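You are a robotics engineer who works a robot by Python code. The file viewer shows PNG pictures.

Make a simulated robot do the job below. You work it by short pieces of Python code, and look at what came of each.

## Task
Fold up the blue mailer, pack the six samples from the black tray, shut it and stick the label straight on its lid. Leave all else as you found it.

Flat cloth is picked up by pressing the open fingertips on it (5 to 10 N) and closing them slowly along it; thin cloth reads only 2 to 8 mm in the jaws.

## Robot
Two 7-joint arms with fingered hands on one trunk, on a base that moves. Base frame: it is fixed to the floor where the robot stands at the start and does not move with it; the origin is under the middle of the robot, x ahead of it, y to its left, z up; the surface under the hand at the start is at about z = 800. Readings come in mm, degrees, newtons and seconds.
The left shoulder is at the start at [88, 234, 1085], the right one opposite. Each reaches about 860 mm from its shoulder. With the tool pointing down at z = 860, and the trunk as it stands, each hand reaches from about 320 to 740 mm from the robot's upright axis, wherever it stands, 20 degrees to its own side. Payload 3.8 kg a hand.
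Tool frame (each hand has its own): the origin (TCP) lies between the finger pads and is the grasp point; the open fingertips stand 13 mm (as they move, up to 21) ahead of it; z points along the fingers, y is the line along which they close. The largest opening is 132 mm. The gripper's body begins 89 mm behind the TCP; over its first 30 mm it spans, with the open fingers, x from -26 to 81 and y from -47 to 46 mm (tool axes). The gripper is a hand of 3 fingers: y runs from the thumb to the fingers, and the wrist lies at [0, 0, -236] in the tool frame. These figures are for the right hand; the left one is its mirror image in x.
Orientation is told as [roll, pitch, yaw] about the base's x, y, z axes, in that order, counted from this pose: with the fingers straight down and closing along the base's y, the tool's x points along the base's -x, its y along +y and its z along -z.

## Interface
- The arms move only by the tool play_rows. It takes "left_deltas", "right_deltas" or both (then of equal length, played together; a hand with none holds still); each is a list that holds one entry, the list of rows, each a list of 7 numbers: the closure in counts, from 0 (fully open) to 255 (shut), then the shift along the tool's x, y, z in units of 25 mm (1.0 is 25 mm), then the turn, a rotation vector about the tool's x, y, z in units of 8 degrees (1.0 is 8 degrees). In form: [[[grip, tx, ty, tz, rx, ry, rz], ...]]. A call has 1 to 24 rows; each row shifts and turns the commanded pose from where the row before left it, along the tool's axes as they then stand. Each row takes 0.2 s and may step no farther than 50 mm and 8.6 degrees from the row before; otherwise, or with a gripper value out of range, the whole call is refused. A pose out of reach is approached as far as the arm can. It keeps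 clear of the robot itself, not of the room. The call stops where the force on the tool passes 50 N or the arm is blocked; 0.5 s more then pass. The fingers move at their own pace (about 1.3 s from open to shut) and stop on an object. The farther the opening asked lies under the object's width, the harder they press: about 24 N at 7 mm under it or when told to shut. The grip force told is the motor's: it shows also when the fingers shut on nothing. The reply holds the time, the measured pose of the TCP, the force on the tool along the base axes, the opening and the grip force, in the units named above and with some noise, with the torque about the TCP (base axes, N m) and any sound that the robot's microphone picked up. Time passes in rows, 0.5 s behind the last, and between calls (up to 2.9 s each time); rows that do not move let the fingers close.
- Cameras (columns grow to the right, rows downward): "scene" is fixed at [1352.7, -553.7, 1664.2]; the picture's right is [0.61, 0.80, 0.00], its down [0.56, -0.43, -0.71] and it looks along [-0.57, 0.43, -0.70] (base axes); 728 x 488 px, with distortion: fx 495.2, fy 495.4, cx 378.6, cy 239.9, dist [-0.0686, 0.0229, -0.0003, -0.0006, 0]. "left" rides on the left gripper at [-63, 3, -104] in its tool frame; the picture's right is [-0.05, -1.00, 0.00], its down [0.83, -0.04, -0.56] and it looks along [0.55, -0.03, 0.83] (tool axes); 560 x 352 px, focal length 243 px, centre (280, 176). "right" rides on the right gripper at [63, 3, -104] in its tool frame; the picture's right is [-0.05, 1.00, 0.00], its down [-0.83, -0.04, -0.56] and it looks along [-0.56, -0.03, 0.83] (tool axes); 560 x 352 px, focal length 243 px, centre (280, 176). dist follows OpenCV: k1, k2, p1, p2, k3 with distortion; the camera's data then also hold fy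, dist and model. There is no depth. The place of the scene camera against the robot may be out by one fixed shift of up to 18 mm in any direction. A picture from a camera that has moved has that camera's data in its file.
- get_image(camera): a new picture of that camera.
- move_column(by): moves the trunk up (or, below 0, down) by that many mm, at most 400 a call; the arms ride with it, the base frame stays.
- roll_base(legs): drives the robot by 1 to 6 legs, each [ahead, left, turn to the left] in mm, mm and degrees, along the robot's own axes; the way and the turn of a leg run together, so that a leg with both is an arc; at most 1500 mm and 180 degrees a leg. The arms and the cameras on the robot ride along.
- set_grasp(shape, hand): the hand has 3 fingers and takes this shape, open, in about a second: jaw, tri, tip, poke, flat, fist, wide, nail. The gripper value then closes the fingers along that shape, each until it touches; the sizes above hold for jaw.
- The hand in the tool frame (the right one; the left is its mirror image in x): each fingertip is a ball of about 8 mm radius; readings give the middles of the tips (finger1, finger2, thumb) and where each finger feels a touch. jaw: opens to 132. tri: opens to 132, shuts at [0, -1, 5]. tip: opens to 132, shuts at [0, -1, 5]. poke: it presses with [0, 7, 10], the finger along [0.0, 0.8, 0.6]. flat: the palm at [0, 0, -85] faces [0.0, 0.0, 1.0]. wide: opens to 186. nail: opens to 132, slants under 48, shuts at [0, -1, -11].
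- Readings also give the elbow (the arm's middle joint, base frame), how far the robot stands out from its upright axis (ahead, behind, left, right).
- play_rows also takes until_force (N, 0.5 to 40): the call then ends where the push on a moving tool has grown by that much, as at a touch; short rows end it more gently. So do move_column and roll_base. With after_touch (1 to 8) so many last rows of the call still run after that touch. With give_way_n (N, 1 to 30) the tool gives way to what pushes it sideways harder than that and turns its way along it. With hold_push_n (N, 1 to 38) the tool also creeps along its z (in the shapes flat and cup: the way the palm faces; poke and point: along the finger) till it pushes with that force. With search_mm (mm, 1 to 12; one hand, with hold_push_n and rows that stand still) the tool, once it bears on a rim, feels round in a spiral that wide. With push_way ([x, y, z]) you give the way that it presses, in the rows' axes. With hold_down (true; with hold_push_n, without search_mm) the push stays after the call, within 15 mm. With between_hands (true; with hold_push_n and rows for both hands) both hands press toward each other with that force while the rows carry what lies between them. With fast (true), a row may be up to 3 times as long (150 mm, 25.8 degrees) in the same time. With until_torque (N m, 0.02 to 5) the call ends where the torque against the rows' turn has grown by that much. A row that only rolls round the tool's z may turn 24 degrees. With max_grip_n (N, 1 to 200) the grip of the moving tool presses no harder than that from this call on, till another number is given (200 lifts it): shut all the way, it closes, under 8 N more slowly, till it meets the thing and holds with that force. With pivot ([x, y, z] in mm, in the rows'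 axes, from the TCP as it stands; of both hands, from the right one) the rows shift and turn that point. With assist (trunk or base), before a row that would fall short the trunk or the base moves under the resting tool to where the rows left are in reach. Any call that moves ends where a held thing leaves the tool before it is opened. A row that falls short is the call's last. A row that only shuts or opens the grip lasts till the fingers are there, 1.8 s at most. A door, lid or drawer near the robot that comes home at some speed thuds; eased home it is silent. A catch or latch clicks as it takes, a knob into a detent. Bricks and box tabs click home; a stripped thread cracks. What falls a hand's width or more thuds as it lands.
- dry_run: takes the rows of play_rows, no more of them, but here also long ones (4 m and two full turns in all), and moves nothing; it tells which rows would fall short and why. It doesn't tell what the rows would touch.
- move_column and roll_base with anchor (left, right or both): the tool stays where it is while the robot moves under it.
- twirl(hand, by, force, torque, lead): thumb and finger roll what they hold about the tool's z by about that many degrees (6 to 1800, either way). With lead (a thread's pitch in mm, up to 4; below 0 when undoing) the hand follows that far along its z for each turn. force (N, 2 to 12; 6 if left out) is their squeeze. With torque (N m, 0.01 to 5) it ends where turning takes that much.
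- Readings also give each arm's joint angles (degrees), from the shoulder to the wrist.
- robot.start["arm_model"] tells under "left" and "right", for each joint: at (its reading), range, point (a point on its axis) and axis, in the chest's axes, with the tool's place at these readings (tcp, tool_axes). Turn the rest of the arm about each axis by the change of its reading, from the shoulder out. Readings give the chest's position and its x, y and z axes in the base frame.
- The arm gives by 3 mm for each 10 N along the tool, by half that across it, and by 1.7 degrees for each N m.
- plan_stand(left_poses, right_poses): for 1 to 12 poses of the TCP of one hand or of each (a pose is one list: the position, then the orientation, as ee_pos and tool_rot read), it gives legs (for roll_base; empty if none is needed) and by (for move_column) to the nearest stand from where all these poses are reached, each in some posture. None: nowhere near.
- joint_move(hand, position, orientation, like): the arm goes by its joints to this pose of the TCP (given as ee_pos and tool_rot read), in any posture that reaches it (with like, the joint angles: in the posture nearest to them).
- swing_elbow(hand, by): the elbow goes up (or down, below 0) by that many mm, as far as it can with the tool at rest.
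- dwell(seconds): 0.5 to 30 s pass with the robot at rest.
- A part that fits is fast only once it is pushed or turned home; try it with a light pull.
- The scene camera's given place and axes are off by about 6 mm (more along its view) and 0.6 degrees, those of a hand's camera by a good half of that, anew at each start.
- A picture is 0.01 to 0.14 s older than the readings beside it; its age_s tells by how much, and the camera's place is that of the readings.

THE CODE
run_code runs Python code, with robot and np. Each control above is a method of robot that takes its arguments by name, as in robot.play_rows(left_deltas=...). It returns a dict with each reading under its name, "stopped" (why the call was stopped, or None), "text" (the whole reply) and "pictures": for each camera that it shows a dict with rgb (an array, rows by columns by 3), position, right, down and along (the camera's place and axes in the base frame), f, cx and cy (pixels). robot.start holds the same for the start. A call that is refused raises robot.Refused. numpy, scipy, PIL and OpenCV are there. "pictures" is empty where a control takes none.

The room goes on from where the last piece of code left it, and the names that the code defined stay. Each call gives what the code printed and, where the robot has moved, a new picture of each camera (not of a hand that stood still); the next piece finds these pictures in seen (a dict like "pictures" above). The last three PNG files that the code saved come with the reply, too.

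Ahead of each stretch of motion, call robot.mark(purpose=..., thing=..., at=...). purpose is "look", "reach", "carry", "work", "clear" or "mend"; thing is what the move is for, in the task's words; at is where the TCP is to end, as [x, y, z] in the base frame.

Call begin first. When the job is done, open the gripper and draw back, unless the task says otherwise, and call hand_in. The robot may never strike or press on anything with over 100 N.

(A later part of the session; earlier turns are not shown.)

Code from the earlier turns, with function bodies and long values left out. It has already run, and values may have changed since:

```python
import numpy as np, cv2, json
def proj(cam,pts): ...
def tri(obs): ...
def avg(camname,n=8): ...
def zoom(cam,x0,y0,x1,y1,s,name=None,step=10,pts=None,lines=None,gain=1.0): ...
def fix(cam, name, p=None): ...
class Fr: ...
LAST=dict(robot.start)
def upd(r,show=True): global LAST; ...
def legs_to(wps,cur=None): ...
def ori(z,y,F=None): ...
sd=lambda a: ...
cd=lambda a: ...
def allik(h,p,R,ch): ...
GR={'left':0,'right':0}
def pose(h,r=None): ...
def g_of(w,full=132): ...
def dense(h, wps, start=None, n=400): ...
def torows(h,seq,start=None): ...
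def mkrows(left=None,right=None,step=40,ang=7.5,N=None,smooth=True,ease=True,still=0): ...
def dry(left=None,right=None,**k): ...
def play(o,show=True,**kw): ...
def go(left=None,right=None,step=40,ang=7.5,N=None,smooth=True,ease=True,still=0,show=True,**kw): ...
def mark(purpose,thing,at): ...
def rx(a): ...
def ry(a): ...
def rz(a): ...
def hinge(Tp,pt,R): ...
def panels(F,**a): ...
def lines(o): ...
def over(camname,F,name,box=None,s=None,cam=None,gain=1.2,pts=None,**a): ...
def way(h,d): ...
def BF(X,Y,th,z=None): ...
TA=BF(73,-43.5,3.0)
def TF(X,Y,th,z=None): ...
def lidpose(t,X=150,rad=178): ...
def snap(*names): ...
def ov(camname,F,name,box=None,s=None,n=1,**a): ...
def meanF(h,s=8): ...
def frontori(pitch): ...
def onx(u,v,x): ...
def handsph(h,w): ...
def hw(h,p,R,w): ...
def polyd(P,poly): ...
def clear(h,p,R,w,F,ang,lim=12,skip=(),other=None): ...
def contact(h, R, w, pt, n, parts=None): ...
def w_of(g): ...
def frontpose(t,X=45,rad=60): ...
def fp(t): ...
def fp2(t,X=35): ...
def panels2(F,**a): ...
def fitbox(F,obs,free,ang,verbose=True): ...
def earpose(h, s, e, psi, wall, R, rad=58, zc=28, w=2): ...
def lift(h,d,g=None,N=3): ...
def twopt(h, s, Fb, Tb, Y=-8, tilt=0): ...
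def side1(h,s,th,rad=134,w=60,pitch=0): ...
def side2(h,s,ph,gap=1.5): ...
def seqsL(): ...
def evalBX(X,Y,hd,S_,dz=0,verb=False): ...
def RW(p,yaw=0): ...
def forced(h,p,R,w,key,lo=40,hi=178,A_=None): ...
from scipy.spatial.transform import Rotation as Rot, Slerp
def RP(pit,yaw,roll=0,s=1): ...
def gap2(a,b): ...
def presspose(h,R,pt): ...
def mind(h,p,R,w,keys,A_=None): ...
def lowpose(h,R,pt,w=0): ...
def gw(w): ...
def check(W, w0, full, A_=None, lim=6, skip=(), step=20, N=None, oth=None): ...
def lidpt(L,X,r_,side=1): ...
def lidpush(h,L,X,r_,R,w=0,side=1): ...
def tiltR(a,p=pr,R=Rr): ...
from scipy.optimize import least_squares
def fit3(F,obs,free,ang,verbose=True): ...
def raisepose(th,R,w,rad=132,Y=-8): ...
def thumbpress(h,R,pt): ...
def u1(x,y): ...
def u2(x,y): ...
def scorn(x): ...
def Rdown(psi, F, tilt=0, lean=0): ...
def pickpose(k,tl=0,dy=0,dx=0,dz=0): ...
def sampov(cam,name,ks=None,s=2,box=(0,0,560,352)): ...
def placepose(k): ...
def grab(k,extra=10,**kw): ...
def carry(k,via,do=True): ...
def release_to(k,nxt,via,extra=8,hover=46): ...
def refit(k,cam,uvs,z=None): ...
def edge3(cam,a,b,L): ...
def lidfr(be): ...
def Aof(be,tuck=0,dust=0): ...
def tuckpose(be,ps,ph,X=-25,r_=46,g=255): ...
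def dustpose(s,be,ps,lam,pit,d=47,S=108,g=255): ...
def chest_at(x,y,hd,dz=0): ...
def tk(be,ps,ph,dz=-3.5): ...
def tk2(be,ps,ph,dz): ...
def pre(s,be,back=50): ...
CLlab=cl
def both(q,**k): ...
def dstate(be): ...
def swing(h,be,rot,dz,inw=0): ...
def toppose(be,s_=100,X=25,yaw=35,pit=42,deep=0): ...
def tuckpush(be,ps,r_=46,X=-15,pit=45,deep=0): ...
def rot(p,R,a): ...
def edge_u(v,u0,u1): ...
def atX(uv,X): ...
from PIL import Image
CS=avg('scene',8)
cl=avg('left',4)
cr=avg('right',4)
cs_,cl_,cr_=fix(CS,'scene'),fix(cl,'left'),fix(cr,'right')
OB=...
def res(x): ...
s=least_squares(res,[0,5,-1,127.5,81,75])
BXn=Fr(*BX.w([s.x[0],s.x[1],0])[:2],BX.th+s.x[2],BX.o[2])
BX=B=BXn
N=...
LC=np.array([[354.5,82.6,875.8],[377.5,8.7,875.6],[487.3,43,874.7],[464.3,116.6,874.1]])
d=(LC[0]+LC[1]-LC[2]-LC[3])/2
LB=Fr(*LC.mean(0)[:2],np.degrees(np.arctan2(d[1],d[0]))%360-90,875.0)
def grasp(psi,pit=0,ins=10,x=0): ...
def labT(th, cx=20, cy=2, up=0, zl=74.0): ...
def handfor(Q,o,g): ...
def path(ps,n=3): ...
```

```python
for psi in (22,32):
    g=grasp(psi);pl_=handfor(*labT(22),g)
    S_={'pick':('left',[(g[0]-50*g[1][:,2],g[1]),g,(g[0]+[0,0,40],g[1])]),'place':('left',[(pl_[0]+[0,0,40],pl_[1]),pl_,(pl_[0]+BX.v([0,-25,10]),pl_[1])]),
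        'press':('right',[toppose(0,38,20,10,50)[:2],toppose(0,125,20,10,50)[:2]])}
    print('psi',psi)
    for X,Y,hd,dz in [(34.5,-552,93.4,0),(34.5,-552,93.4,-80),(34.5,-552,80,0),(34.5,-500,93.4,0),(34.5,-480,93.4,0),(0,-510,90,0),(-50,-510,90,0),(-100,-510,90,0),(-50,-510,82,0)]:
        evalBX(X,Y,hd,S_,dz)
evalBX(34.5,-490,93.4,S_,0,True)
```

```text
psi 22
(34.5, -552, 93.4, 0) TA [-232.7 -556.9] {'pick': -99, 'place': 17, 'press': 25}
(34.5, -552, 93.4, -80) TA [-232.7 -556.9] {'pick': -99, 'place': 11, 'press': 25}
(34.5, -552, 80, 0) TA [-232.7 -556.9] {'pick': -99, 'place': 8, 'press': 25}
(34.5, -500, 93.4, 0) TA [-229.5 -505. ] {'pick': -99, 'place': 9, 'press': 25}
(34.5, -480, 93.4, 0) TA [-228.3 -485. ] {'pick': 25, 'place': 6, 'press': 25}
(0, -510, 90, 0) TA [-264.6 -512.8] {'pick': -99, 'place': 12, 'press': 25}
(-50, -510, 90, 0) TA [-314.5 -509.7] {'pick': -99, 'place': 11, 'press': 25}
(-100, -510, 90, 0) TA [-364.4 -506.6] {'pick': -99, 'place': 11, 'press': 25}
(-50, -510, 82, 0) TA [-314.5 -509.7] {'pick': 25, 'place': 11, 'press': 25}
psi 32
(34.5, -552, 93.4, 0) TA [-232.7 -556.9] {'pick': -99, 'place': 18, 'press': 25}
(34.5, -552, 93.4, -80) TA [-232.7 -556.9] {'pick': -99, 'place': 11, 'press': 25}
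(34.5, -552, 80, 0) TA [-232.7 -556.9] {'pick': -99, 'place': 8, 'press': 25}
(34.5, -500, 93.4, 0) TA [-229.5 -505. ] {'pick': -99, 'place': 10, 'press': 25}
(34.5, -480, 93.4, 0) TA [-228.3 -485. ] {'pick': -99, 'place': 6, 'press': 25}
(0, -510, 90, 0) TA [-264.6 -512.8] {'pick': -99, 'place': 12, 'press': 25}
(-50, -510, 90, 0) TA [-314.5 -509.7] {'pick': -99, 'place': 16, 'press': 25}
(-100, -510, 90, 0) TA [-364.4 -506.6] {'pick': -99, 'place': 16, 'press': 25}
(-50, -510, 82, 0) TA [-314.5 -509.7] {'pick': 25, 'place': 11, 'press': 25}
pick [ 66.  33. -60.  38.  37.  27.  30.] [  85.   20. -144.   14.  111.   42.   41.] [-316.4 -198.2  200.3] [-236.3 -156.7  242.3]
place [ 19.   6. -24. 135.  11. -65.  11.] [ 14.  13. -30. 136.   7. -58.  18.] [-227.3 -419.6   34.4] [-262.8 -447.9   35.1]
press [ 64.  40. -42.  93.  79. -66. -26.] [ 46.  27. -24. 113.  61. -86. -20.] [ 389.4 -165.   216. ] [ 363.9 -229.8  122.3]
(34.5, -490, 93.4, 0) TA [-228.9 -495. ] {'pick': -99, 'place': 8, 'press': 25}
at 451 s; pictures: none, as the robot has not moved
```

```python
psi=27
g=grasp(psi);pl_=handfor(*labT(22),g)
S_={'pick':('left',[(g[0]-50*g[1][:,2],g[1]),g,(g[0]+[0,0,40],g[1])]),'place':('left',[(pl_[0]+[0,0,40],pl_[1]),pl_,(pl_[0]+BX.v([0,-25,10]),pl_[1])]),
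    'press':('right',[toppose(0,38,20,10,50)[:2],toppose(0,125,20,10,50)[:2]])}
for X,Y,hd in [(-55,-495,83),(-80,-495,85),(-100,-490,87),(-100,-495,82),(-130,-490,84)]:
    evalBX(X,Y,hd,S_,0,True)
    p=BX.w([X,Y,0]);ch=chest_at(p[0],p[1],BX.th+hd);Q,mg,E=allik('left',*g,ch);print('  elbow at grasp',np.degrees(Q[mg.argmax()]).round())
```

```text
pick [  87.   42. -120.   63.  132.   52.  -14.] [  86.   40. -108.   53.  126.   40.  -14.] [-364.5 -110.7  296. ] [-350.5 -108.6  290.8]
place [ 23.   4. -36. 132. -17. -71.  30.] [ 35.  23. -54. 133. -23. -76.  60.] [-275.4 -364.4   37.3] [-356.5 -285.5   71.3]
press [ 68.  36. -42.  82. -94.  71. 138.] [  50.   29.  -24.  105. -110.   87.  147.] [ 331.2 -221.3  224. ] [ 322.4 -282.4  139.6]
(-55, -495, 83, 0) TA [-318.5 -494.4] {'pick': 25, 'place': 10, 'press': 25}
  elbow at grasp [ 75.  35. -90.  42. 108.  34. -11.]
pick [  88.   36. -120.   59.  135.   51.  -15.] [  87.   33. -108.   47.  127.   38.  -14.] [-370.2 -115.4  289.5] [-352.  -114.3  282.6]
place [ 106.   31. -108.  129.    3.  -89.  131.] [ 106.   25. -114.  129.    2.  -94.  138.] [-306.1 -100.2  388. ] [-273.8 -101.9  376.5]
press [ 66.  42. -42.  85. -90.  69. 137.] [  48.   37.  -24.  107. -105.   83.  147.] [ 329.3 -223.8  231.3] [ 330.5 -284.4  154. ]
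(-80, -495, 85, 0) TA [-343.5 -492.9] {'pick': 25, 'place': 9, 'press': 25}
  elbow at grasp [ 77.  27. -90.  34. 106.  32.  -9.]
pick [  89.   31. -120.   57.  136.   50.  -16.] [  87.   28. -108.   43.  128.   37.  -15.] [-376.2 -117.   285. ] [-354.9 -117.1  276.9]
place [ 74.  27. -78. 125.  -7. -87.  94.] [ 73.  26. -84. 125. -13. -89.  97.] [-372.4 -141.2  219.6] [-365.9 -147.8  205.6]
press [ 63.  49. -42.  89. -87.  68. 137.] [  45.   45.  -24.  110. -100.   79.  147.] [ 331.4 -223.5  239.2] [ 340.2 -284.5  170. ]
(-100, -490, 87, 0) TA [-363.2 -486.7] {'pick': 25, 'place': 8, 'press': 25}
  elbow at grasp [ 78.  21. -90.  28. 103.  31.  -7.]
pick [  88.   38. -120.   63.  138.   53.  -18.] [  87.   36. -108.   52.  132.   40.  -19.] [-381.7 -101.4  294.2] [-368.  -100.7  288.5]
place [ 38.  12. -48. 127. -21. -78.  52.] [ 35.  14. -54. 127. -26. -77.  57.] [-335.3 -273.6   67.5] [-350.3 -289.9   60.1]
press [ 67.  40. -42.  81. -89.  71. 133.] [  50.   36.  -24.  104. -103.   84.  143.] [ 310.4 -236.   232.2] [ 313.5 -297.4  155.5]
(-100, -495, 82, 0) TA [-363.5 -491.6] {'pick': 25, 'place': 9, 'press': 25}
  elbow at grasp [ 76.  31. -90.  41. 114.  34. -18.]
pick [  86.   34. -114.   60.  138.   50.  -23.] [  88.   29. -108.   47.  135.   39.  -21.] [-400.2 -106.1  279.3] [-373.3 -103.3  281.2]
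place [ 104.   25. -102.  122.    6.  -90.  127.] [ 104.   19. -108.  122.    5.  -94.  133.] [-317.1  -93.6  364.5] [-288.4  -99.   356.4]
press [ 65.  47. -42.  84. -85.  70. 131.] [ 47.  45. -24. 107. -97.  80. 142.] [ 307.3 -238.9  241. ] [ 319.7 -301.8  174.7]
(-130, -490, 84, 0) TA [-393.1 -484.8] {'pick': 25, 'place': 9, 'press': 25}
  elbow at grasp [ 78.  24. -90.  34. 114.  33. -17.]
at 451 s; pictures: none, as the robot has not moved
```

```python
upd(robot.dwell(seconds=0.5),False) if 0 else None
tg=BX.w([-75,-492,0]);hd=BX.th+83
x,y,h=LAST['robot x, y, heading']
ok=True
for t in np.linspace(0,1,6):
    dh=((hd-h+180)%360-180)*t;Rz=rz(dh);c=np.array([x,y,0]);c2=c+t*(np.array([tg[0],tg[1],0])-c)
    for hh in('left','right'):
        p,R=pose(hh);q=c2+Rz@(p-c);cc=clear(hh,q,Rz@R,0,BX,Aof(-1,90,90),14);print(round(t,1),hh,BX.l(q).round(),cc)
        if cc and t>0: ok=False
L=legs_to([(tg[0],tg[1],hd)]);print(L,ok)
if ok:
    g=grasp(27);mark('reach','label',g[0])
    r=robot.roll_base(legs=L);upd(r)
    print(r['robot x, y, heading'],BX.l([*r['robot x, y, heading'][:2],0]))
```

```text
0.0 left [ -12. -110.  113.] []
0.0 right [ 44.  -9. 124.] []
0.2 left [-17. -96. 113.] []
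0.2 right [ 42.   2. 124.] []
0.4 left [-23. -84. 113.] []
0.4 right [ 39.  13. 124.] []
0.6 left [-29. -71. 113.] []
0.6 right [ 37.  23. 124.] []
0.8 left [-34. -60. 113.] []
0.8 right [ 35.  32. 124.] []
1.0 left [-40. -49. 113.] []
1.0 right [ 32.  41. 124.] []
[[56.94939355183917, 111.46314451017898, -10.443455405306395]] True
L: B[-39.1 -49.4 111.4] rot[-3.6, -58.0, -177.8] F_B[ 0.1 -0.5 -0.6] T[0.0, -0.03, 0.03] w0.0 f24.1
R: B[ 33.6  39.9 125.9] rot[39.2, 5.1, 150.7] F_B[ 0.1  0.2 -0.1] T[0.0, 0.01, 0.0] w0.2 f24.3
t 453.1 stopped None []
[1248.5, 332.2, -174.1] [ -73.4 -490.8 -801.3]
at 453 s; pictures: scene, right, left
```

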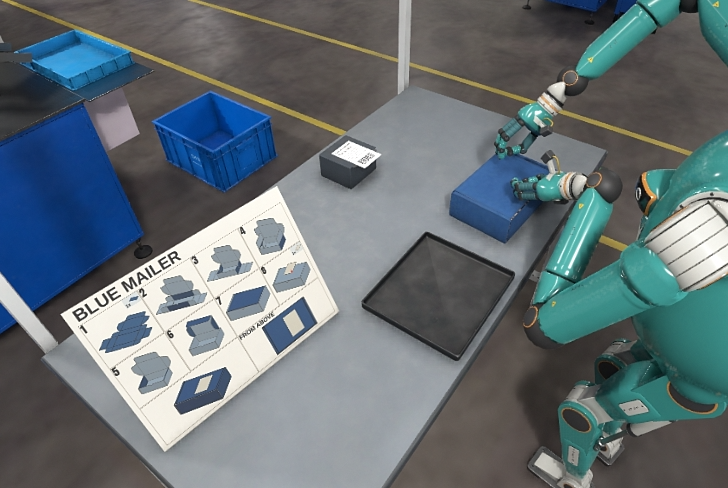

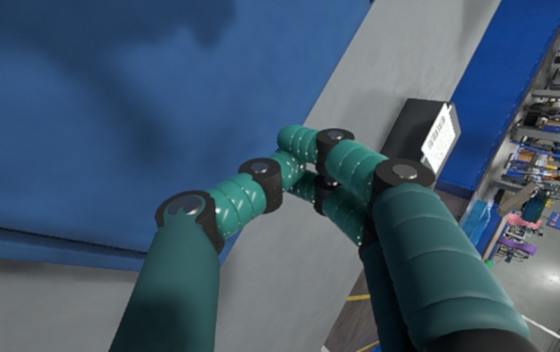

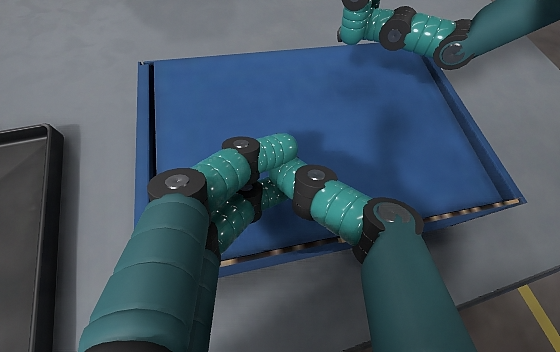

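```python
g=grasp(27);print(BX.l(g[0]))
pl,Rl=pose('left');pr,Rr=pose('right')
pre=(g[0]-48*g[1][:,2]+[0,0,16],g[1])
sl=Slerp([0,1],Rot.from_matrix([Rl,g[1]]));print(np.degrees((Rot.from_matrix(Rl).inv()*Rot.from_matrix(g[1])).magnitude()))
g26=g_of(26)
WL=[(BX.w([-95,50,142]),sl(0.35).as_matrix(),g26),(BX.w([-160,190,125]),sl(0.85).as_matrix(),g26),(pre[0],pre[1],g26)]
tp=toppose(0,38,20,10,50);print(BX.l(tp[0]))
WR=[(tp[0]+BX.v([65,5,62]),tp[1],255)]
Ac=Aof(-1,90,90)
check({'left':WL,'right':WR},{'left':0,'right':0},{'left':132,'right':132},Ac,lim=22,step=30)
dry(left=WL,right=WR)
dry(left=WL+[(g[0],g[1],g26)])
```

```text
[-150.1  324.4   73.7]
98.67529184909512
[11.  46.6 88.1]
0 [([-45.0, -40.0, 116.0], 2), ([35.0, 40.0, 127.0], 0)] [('l', ['lid:f2nail:20'])] 
1 [([-57.0, -19.0, 125.0], 8), ([38.0, 41.0, 128.0], 0)] [] 
2 [([-69.0, 2.0, 133.0], 13), ([41.0, 42.0, 130.0], 0)] [] 
3 [([-81.0, 23.0, 139.0], 19), ([43.0, 43.0, 132.0], 0)] [] 
4 [([-92.0, 44.0, 142.0], 24), ([46.0, 43.0, 133.0], 0)] [] 
5 [([-103.0, 64.0, 142.0], 26), ([49.0, 44.0, 135.0], 0)] [] 
6 [([-114.0, 84.0, 141.0], 26), ([52.0, 45.0, 136.0], 0)] [] 
7 [([-126.0, 104.0, 139.0], 26), ([55.0, 46.0, 138.0], 0)] [] 
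8 [([-136.0, 123.0, 136.0], 26), ([58.0, 47.0, 140.0], 0)] [('l', ['back:th4:20', 'lid:th4:17', 'ebL:th4:20', 'dustL:th4:17', 'outL:th4:18', 'inL:th4:17'])] 
9 [([-146.0, 144.0, 133.0], 26), ([60.0, 47.0, 141.0], 0)] [('l', ['back:th4:14', 'lid:th4:19', 'ebL:th4:16', 'dustL:th4:19', 'outL:th4:13', 'inL:th4:18'])] 
10 [([-154.0, 165.0, 130.0], 26), ([63.0, 48.0, 143.0], 0)] [] 
11 [([-160.0, 188.0, 125.0], 26), ([66.0, 49.0, 145.0], 0)] [] 
12 [([-163.0, 212.0, 119.0], 26), ([69.0, 50.0, 146.0], 0)] [] 
13 [([-166.0, 239.0, 108.0], 26), ([72.0, 50.0, 148.0], 0)] [] 
14 [([-168.0, 267.0, 96.0], 26), ([75.0, 51.0, 149.0], 0)] [] 
15 [([-169.0, 280.0, 90.0], 26), ([76.0, 52.0, 150.0], 0)] [] 
16 rows: every row is in reach
left fingertips at the last pose, as now bent (base frame): [[516.0, 79.0, 894.0], [511.0, 56.0, 893.0], [515.0, 67.0, 891.0]]
right fingertips at the last pose, as now bent (base frame): [[699.0, 352.0, 948.0], [675.0, 351.0, 948.0], [687.0, 356.0, 949.0]]
17 rows: every row is in reach
left fingertips at the last pose, as now bent (base frame): [[469.0, 87.0, 877.0], [464.0, 63.0, 876.0], [468.0, 75.0, 874.0]]
at 455 s; pictures: scene
```

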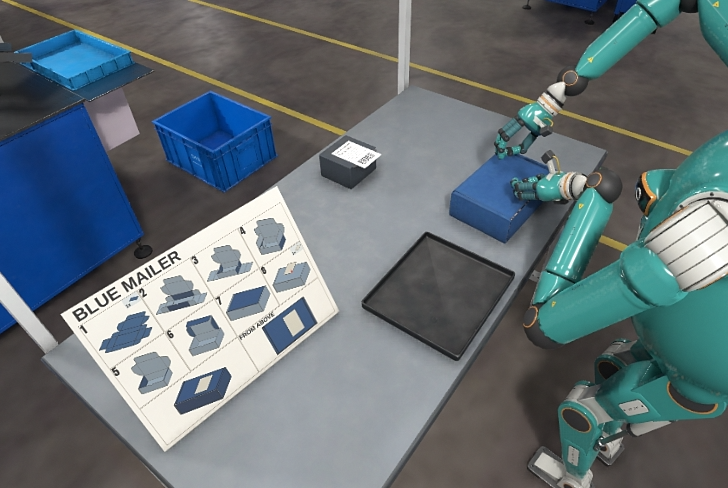

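```python
WL=[(BX.w([-95,50,148]),sl(0.35).as_matrix(),g26),(BX.w([-163,190,135]),sl(0.85).as_matrix(),g26),(pre[0],pre[1],g26)]
mark('reach','label',pre[0])
r=go(left=WL,right=WR,step=32)
CS=avg('scene',8);cl=avg('left',6);cr=avg('right',6)
zoom(fix(cl,'left'),100,40,460,300,3.6,'l.png',gain=1.3,lines=[LC[[0,1,2,3,0]]])
zoom(fix(CS,'scene'),310,115,440,205,10,'s.png',gain=1.3,lines=[LC[[0,1,2,3,0]]])
print(r['left_joint angles'],BX.l(r['left_elbow']),r['left_fingertips'])
```

```text
L: B[-168.4  281.2   90.5] rot[89.9, -0.2, 80.1] F_B[0.3 0.3 0.6] T[0.01, -0.01, 0.03] w25.7 f0.1
R: B[ 75.5  52.3 149.1] rot[39.8, 0.0, -177.1] F_B[0. 0. 0.] T[0.01, 0.0, -0.01] w0.2 f23.8
t 459.1 stopped None ["left joints allow a turn about the tool's z of: [350.0, -310.0]", "right joints allow a turn about the tool's z of: [100.0, -300.0]"]
[56.3, 39.0, -51.0, 65.0, -71.8, -21.1, 133.1] [-417.  -175.4  177.8] [[-12.0, 20.9, 5.0], [12.3, 21.2, 4.6], [-0.5, -21.7, 4.5]]
at 462 s; pictures: scene, right, left, l.png, s.png
```

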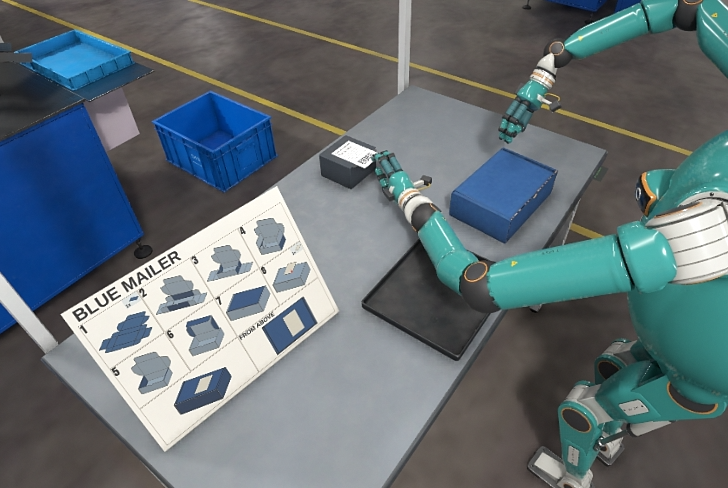

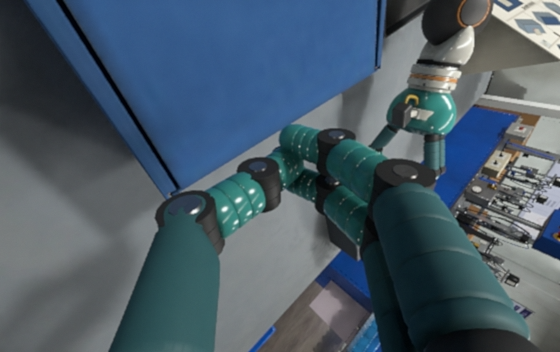

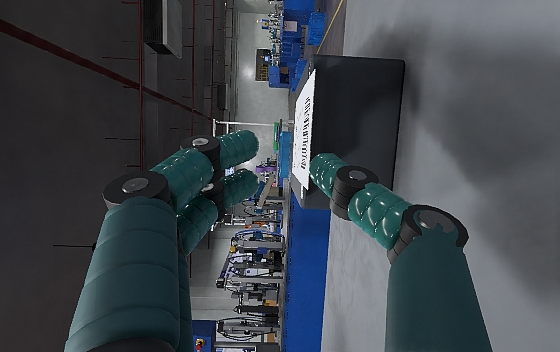

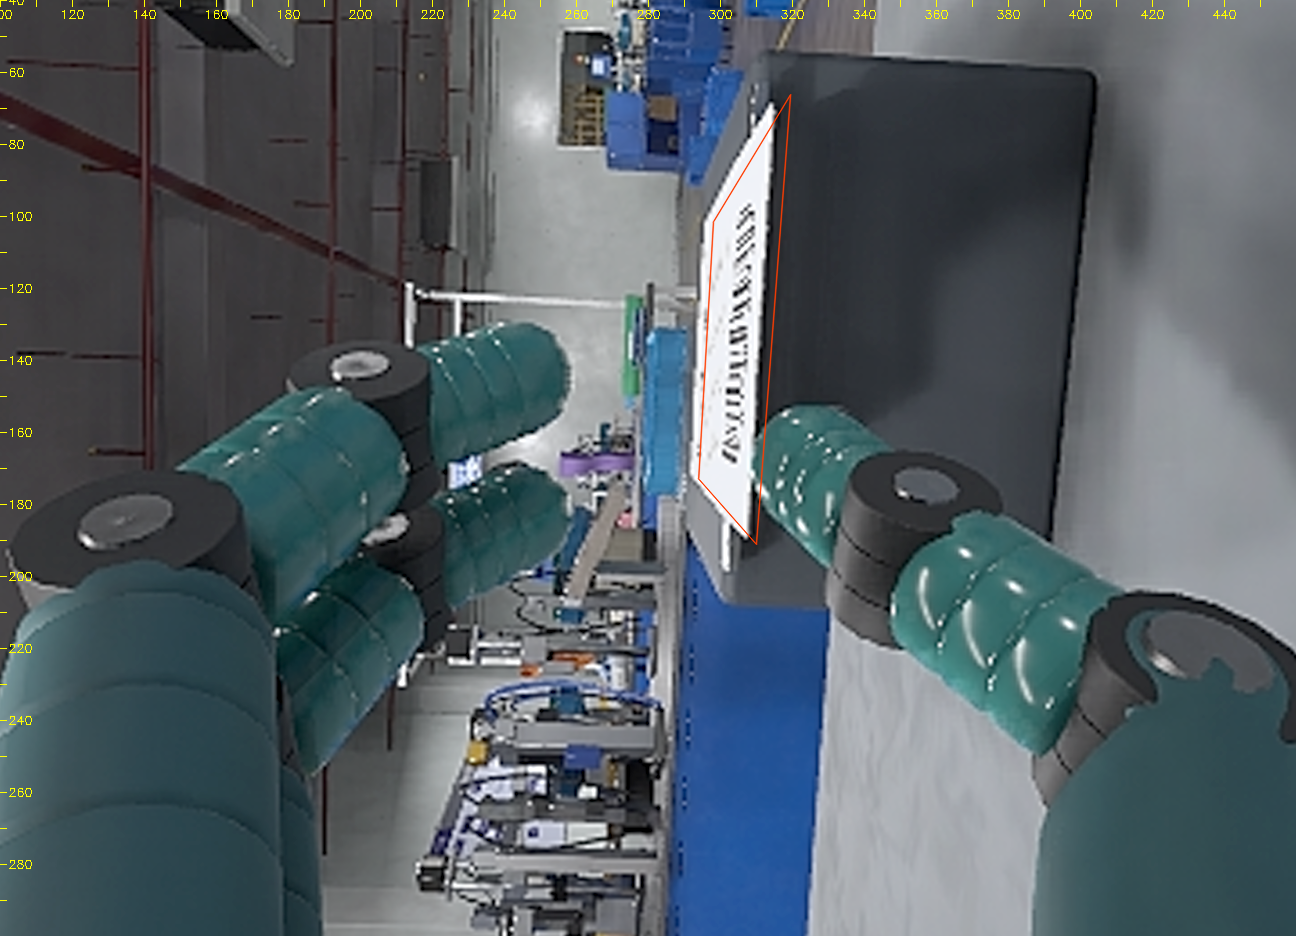

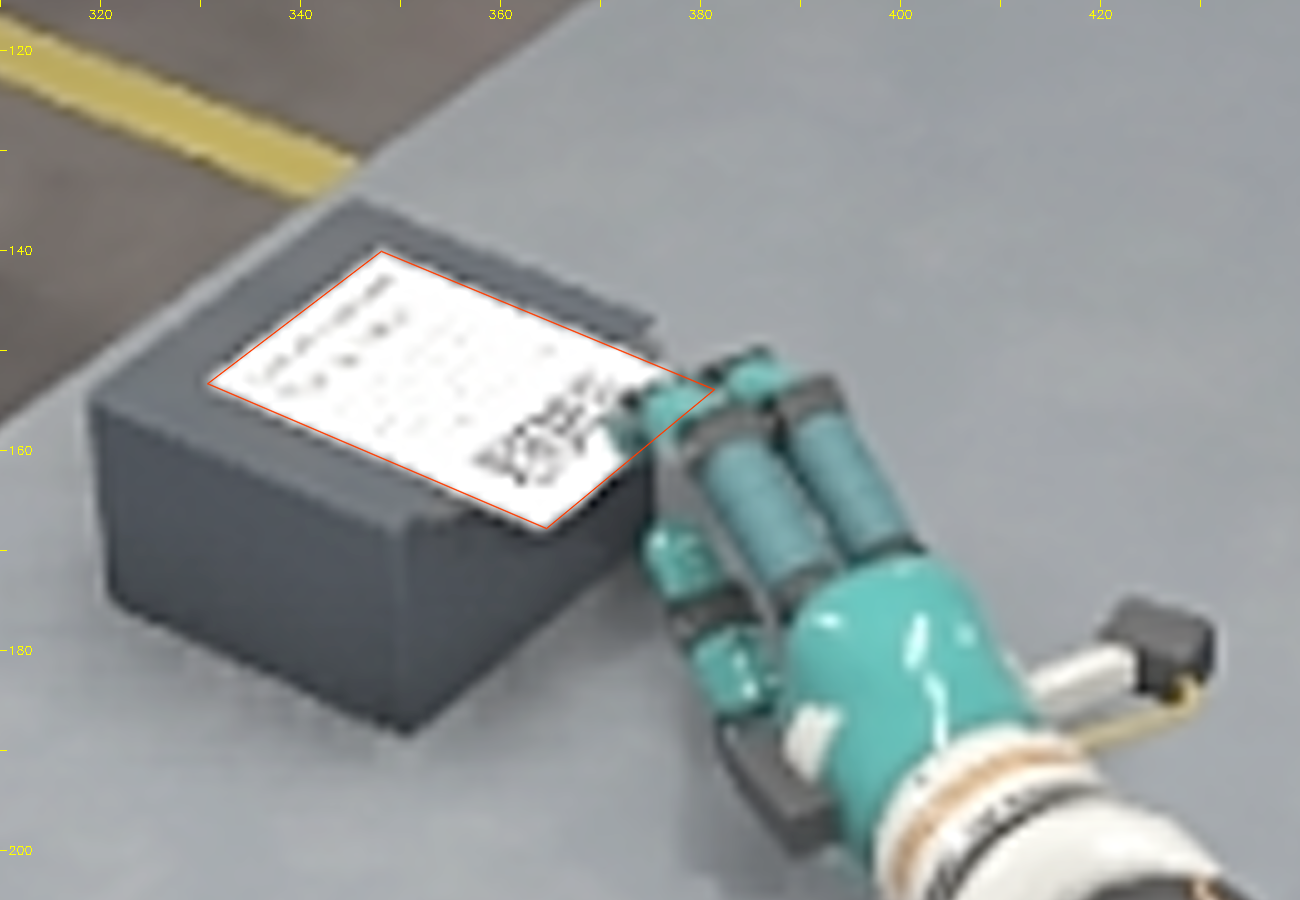

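```python
cl_=fix(cl,'left');cs_=fix(CS,'scene')
a=zoom(cl_,280,45,340,125,10,None,gain=1.5);b=zoom(cl_,280,145,340,225,10,None,gain=1.5)
Image.fromarray(np.hstack([a,b])).save('l.png')
cb_=fix(CLlab,'left')
sc=proj(cs_,LC)
OL=[(cs_,(1,1),sc[0]),(cs_,(-1,1),sc[1]),(cs_,(-1,-1),sc[2]),(cs_,(1,-1),sc[3]),
    (cl_,(1,-1),(314.7,68)),(cl_,(-1,-1),(307.8,188.5)),(cl_,(-1,1),(292.7,173)),(cl_,(1,1),(295.5,101.5)),
    (cb_,(1,1),(34.2,44.2)),(cb_,(-1,-1),(67,116.8)),(cb_,(1,-1),(111,75.2))]
def res(x):
    G=Fr(*LB.w([x[0],x[1],0])[:2],LB.th+x[2],x[5]);o=[]
    for c,(a,b),uv in OL:
        P=G.w([a*x[3],b*x[4],0]);d=np.linalg.norm(P-c['position']);sig=np.hypot(0.6,1.5*c['f']/d)
        o.append((proj(c,P)[0]-uv)/sig)
    return np.concatenate(o)
s=least_squares(res,[0,0,0,38.6,57.5,876]);print(s.x,s.fun)
LBn=Fr(*LB.w([s.x[0],s.x[1],0])[:2],LB.th+s.x[2],s.x[5])
# dispenser front corners
for nm,u1,u2 in [('top right',(375.6,147),(313,54.5)),('top left',(350,167),(302,207)),('bottom right',(375.6,167.6),(404.5,59.5))]:
    print(nm,LBn.l(tri([(cs_,*u1),(cl_,*u2)])[0]) if 0 else '')
```

```text
[ -1.4  -2.8  -0.6  37.4  57.7 876.3] [ 0.5  0.7  0.9 -0.   0.7  0.   0.5  0.4  0.8  0.6  0.1  1.9  0.6 -0.3  1.6  0.9 -0.4 -1.  -0.4 -1.6  0.5 -1.2]
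top right 
top left 
bottom right 
at 462 s; pictures: l.png
```

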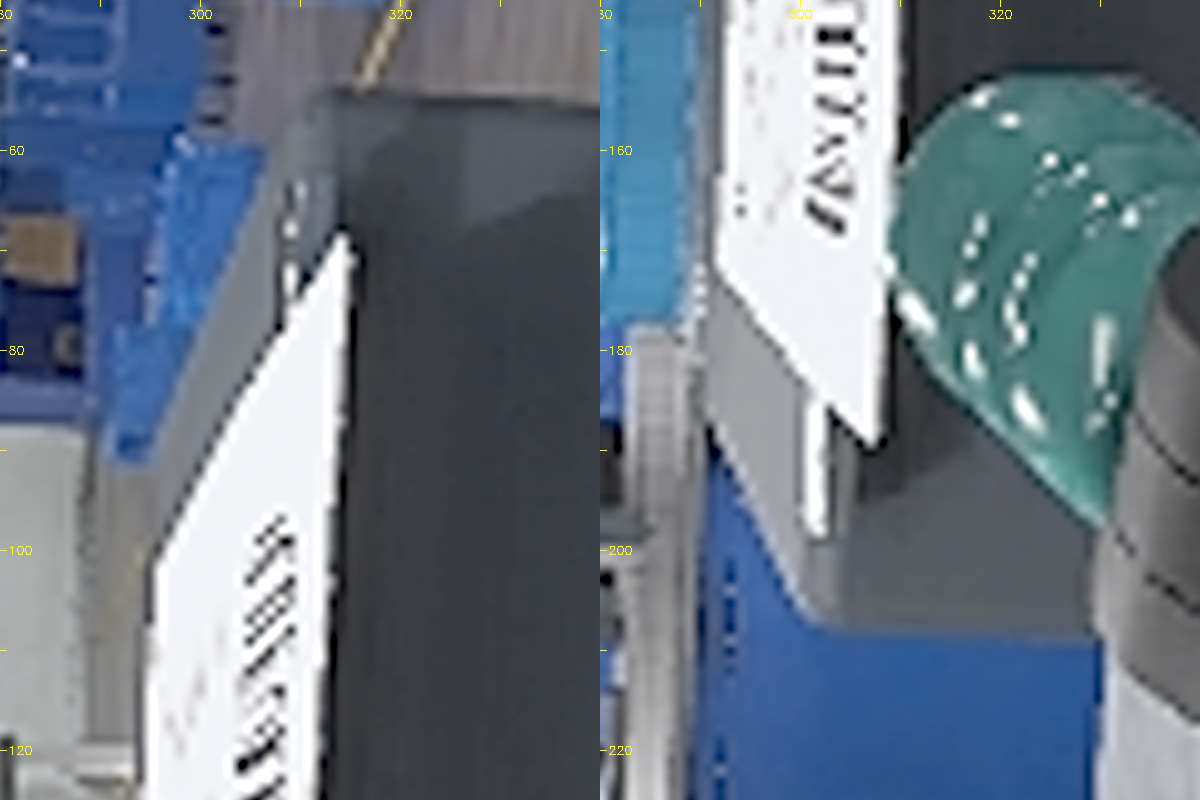

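```python
for nm,o in [('top right',[(cs_,375.6,147),(cl_,313,54.5),(cb_,100,57.5)]),('top left',[(cs_,350,167),(cl_,302,207),(cb_,29,120)]),('bottom right',[(cs_,375.6,167.6),(cl_,404.5,59.5)]),
   ('bar left',[(cl_,302,198.5),(cb_,40,116.5)]),('bar right',[(cl_,310,63),(cb_,101,63)]),('front left',[(cs_,*sc[2]),(cl_,307.8,189.3),(cb_,67,116.8)]),('front right',[(cs_,*sc[3]),(cl_,314.7,68),(cb_,111,75.2)])]:
    p,e=tri(o);print(nm,LBn.l(p),np.round(e,1))
print(LBn.th,LBn.o,TA.th)
LB=LBn
g=grasp(27,0,10.5)
S_,N=handsph('left',26);P=LB.l(g[0]+S_[:,:3]@g[1].T)
for p,n in zip(P,N):
    if n[2:] in('0','nail'): print(n,p)
print(np.array(LAST['left_fingertips']))
```

```text
top right [ 57.9 -22.4  -2.4] [0.7 0.6 1.1]
top left [-56.7 -22.8  -2.3] [1.7 1.5 3.1]
bottom right [ 59.3 -19.8 -72.4] [1.6 1.6]
bar left [-48.5 -32.5  -1. ] [2.3 2.3]
bar right [ 47.3 -35.8   1.2] [0.8 0.8]
front left [-36.8 -56.   -1.3] [0.5 2.  2.2]
front right [ 37.  -57.4   0.5] [0.8 1.5 1.8]
106.63023654969712 [424.   62.2 876.3] 106.4
f10 [ 10.7 -52.4  21.3]
f1nail [ 11.5 -42.1  19.8]
f1nail [ 18.6 -45.7  19.8]
f20 [-10.7 -41.6  21.3]
f2nail [ -9.9 -31.2  19.8]
f2nail [ -2.8 -34.8  19.8]
th0 [  0.  -47.  -21.3]
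thnail [  0.8 -36.6 -19.8]
thnail [  7.9 -40.3 -19.8]
[[-12.   20.9   5. ]
 [ 12.3  21.2   4.6]
 [ -0.5 -21.7   4.5]]
at 462 s; pictures: none, as the robot has not moved
```

```python
LB=Fr(LB.o[0],LB.o[1],LB.th,875.8)
g=grasp(27,0,12.3)
W=[(g[0]-26*g[1][:,2]+[0,0,2],g[1],g26),(g[0],g[1],g26)]
mark('reach','label',g[0])
r=go(left=W,N=6,until_force=4)
print(r['stopped'],LB.l(pose('left')[0]),LB.l(g[0]))
if r['stopped'] is None:
    cl=avg('left',3);zoom(fix(cl,'left'),180,40,420,260,4.5,'l0.png',gain=1.4)
    r=robot.play_rows(left_deltas=[[[255,0,0,0,0,0,0]]*3],max_grip_n=8);GR['left']=255;upd(r)
    print(r['text'])
    cl=avg('left',4);zoom(fix(cl,'left'),180,40,420,260,4.5,'l.png',gain=1.4)
```

```text
L: B[-153.7  324.8   75. ] rot[90.2, 0.2, 79.7] F_B[0.7 0.8 0.5] T[-0.01, 0.02, 0.01] w25.7 f0.1
R: B[ 75.5  52.4 149.1] rot[39.8, 0.0, -177.1] F_B[-1.   0.2 -0.3] T[0.01, -0.02, 0.05] w0.2 f24.3
t 464.6 stopped None ["left joints allow a turn about the tool's z of: [360.0, 0.0]"]
None [ -3.7 -48.1   0.5] [ -2.1 -49.3   0. ]
L: B[-153.   324.2   74.5] rot[90.2, 0.2, 79.8] F_B[ 0.3  4.6 -0.5] T[0.0, -0.01, -0.03] w0.0 f8.6
R: B[ 75.7  52.8 148.9] rot[40.0, 0.1, -177.3] F_B[-0.5 -0.3  0.6] T[-0.02, 0.0, -0.01] w0.2 f24.4
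t 468.3 stopped None ['left_mean force: [-0.8, -0.1, 0.09]', 'left_touch: [[-11.7, 1.4, 5.6], [12.9, 1.0, 4.8], [0.1, -0.5, 3.3]]', 'right_mean force: [-0.02, 0.14, 0.08]', "left joints allow a turn about the tool's z of: [360.0, 0.0]"]
clock: 468.3
left_ee_pos: [471.6, 73.3, 875.8]
left_tool_rot: [90.2, 0.2, 79.8]
left_contact_force: [-4.6, -0.7, -0.5]
left_mean force: [-0.8, -0.1, 0.09]
left_torque: [0.0, -0.01, -0.03]
left_gripper_width: 0.0
left_finger_force: 8.6
left_shape: jaw
left_fingertips: [[-11.9, 7.0, 4.8], [12.4, 7.2, 5.3], [-0.1, -6.8, 4.3]]
left_touch: [[-11.7, 1.4, 5.6], [12.9, 1.0, 4.8], [0.1, -0.5, 3.3]]
left_joint angles: [66.5, 30.5, -61.1, 40.8, -95.9, -23.6, 165.7]
left_elbow: [972.9, -17.5, 995.9]
right_ee_pos: [685.3, 356.6, 950.2]
right_tool_rot: [40.0, 0.1, -177.3]
right_contact_force: [0.4, -0.4, 0.6]
right_mean force: [-0.02, 0.14, 0.08]
right_torque: [-0.02, 0.0, -0.01]
right_gripper_width: 0.2
right_finger_force: 24.4
right_shape: jaw
right_fingertips: [[12.5, 2.1, 5.4], [-11.8, 2.1, 4.6], [0.4, 0.2, 1.2]]
right_joint angles: [115.5, 55.9, -117.6, 83.0, -17.6, 41.6, 101.2]
right_elbow: [886.6, 671.6, 1268.2]
left joints allow a turn about the tool's z of: [360.0, 0.0]
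trunk travel left (down, up): [-456.0, 26.0]
robot x, y, heading: [1248.4, 332.1, -174.1]
stands out: [822.0, 280.0, 389.0, 457.0]
chest position: [1244.5, 333.7, 1161.0]
chest axes: [[-0.9655, -0.0997, -0.2404], [0.1027, -0.9947, 0.0], [-0.2391, -0.0247, 0.9707]]
at 469 s; pictures: scene, left, l0.png, l.png
```

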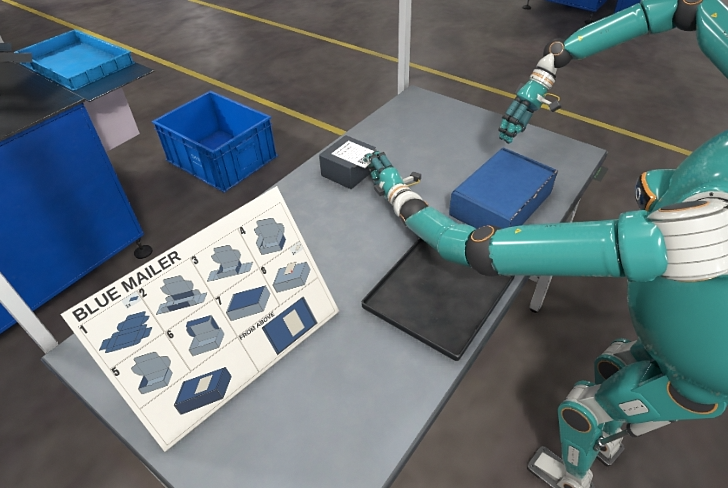

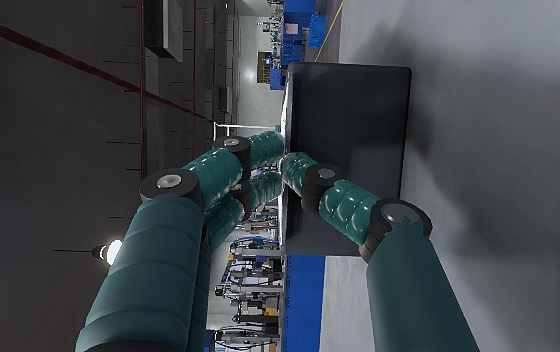

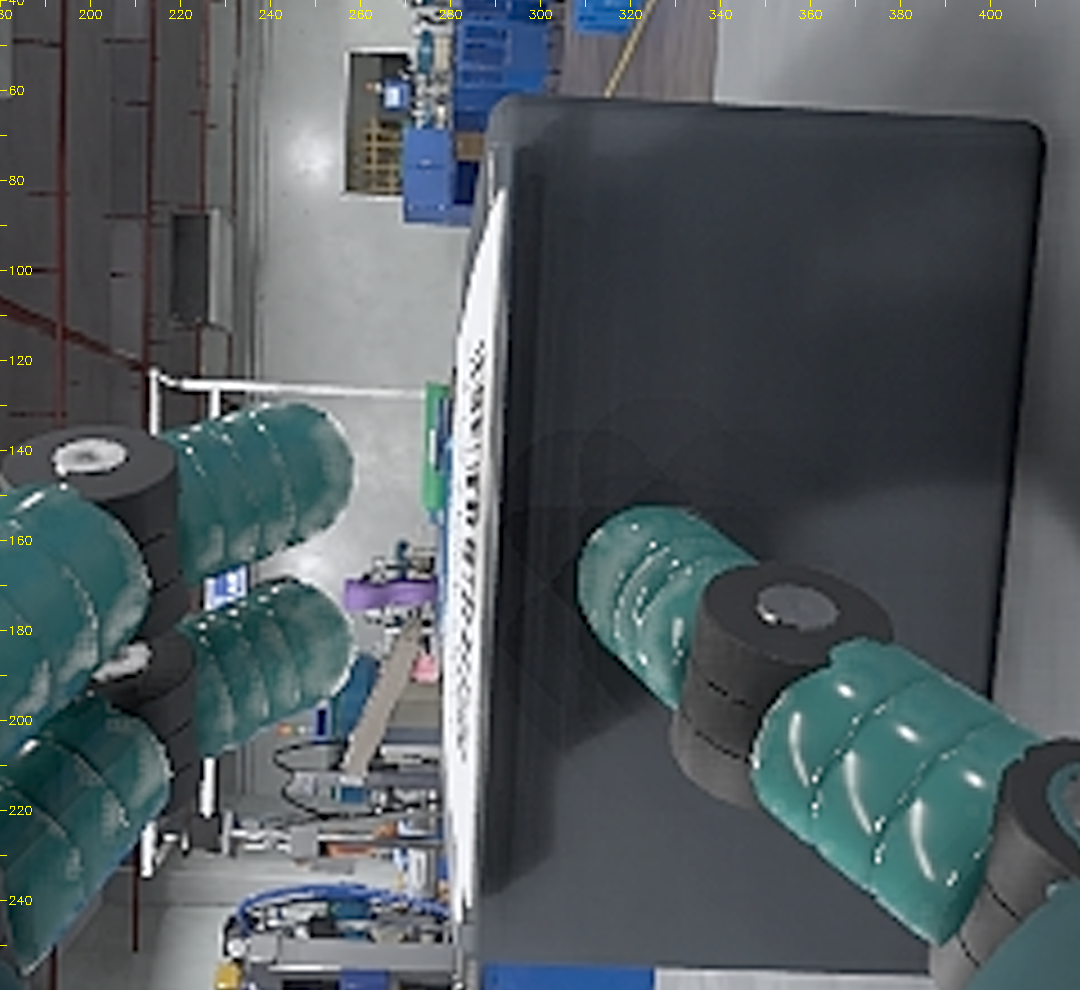

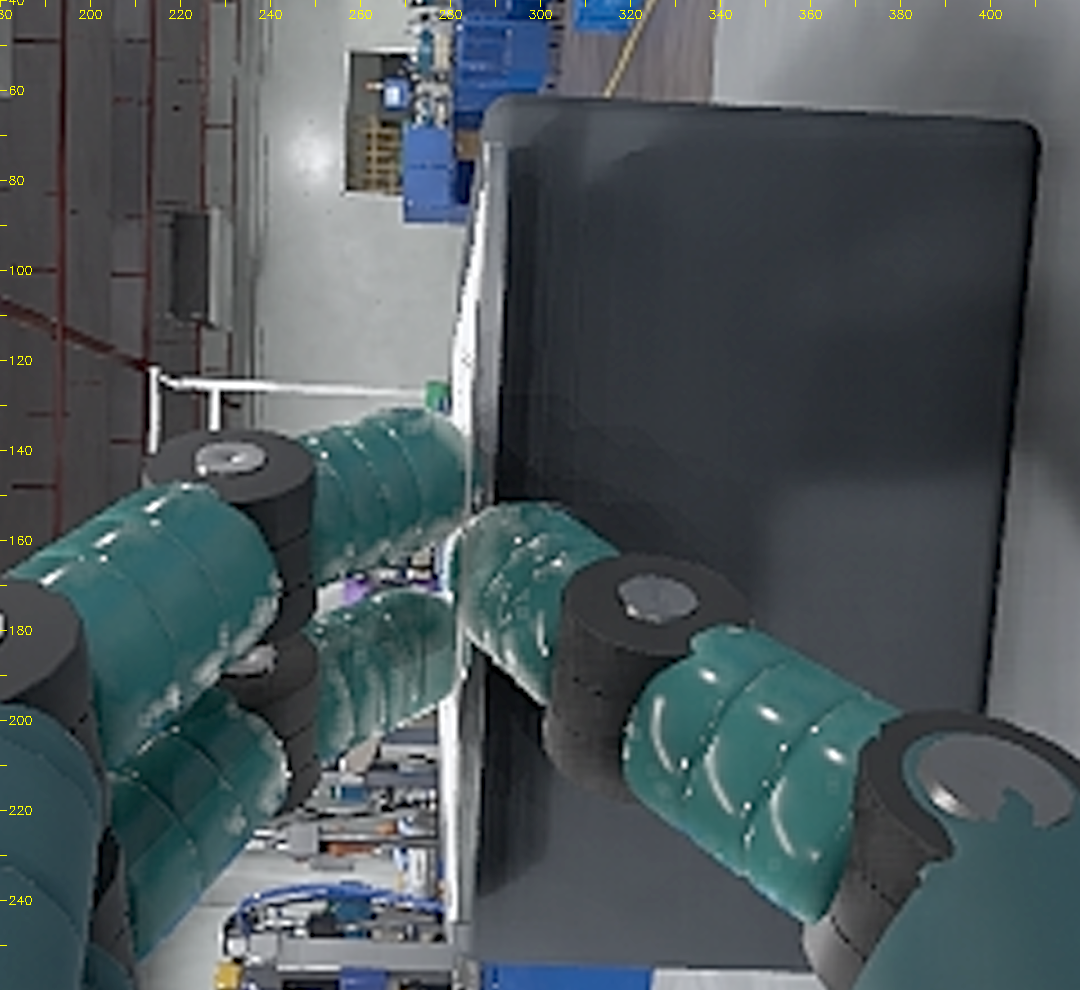

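```python
G0=pose('left');p,R=G0
W=[(p+LB.v([0,-3,15]),R,255),(p+LB.v([0,-14,48]),R,255)]
mark('carry','label',W[-1][0])
r=go(left=W,N=8,until_force=5,still=2)
print(r['stopped']);print(r['left_contact_force'],r.get('left_mean force'),r.get('left_touch'),r['left_fingertips'])
CS=avg('scene',8);cl=avg('left',4)
zoom(fix(cl,'left'),180,20,460,280,4.2,'l.png',gain=1.4)
zoom(fix(CS,'scene'),310,105,440,205,10,'s.png',gain=1.3)
```

```text
L: B[-150.8  308.8  121.9] rot[90.2, 0.2, 79.7] F_B[ 0.4 -0.5  0.2] T[-0.01, -0.01, 0.02] w0.0 f8.4
R: B[ 75.6  52.4 149. ] rot[40.0, 0.1, -177.3] F_B[-0.2  0.  -0.2] T[-0.03, -0.04, 0.0] w0.2 f24.2
t 471.9 stopped None ['left_mean force: [-0.04, 0.02, 0.28]', 'left_touch: [[-12.4, 0.7, 5.4], [11.9, 1.2, 5.6], [-0.9, 0.0, 4.1]]', 'right_mean force: [0.05, -0.23, 0.24]', "left joints allow a turn about the tool's z of: [350.0, -310.0]"]
None
[0.4, 0.5, 0.2] [-0.04, 0.02, 0.28] [[-12.4, 0.7, 5.4], [11.9, 1.2, 5.6], [-0.9, 0.0, 4.1]] [[-11.9, 7.0, 4.8], [12.4, 7.2, 5.3], [-0.1, -6.8, 4.3]]
at 474 s; pictures: scene, left, l.png, s.png
```

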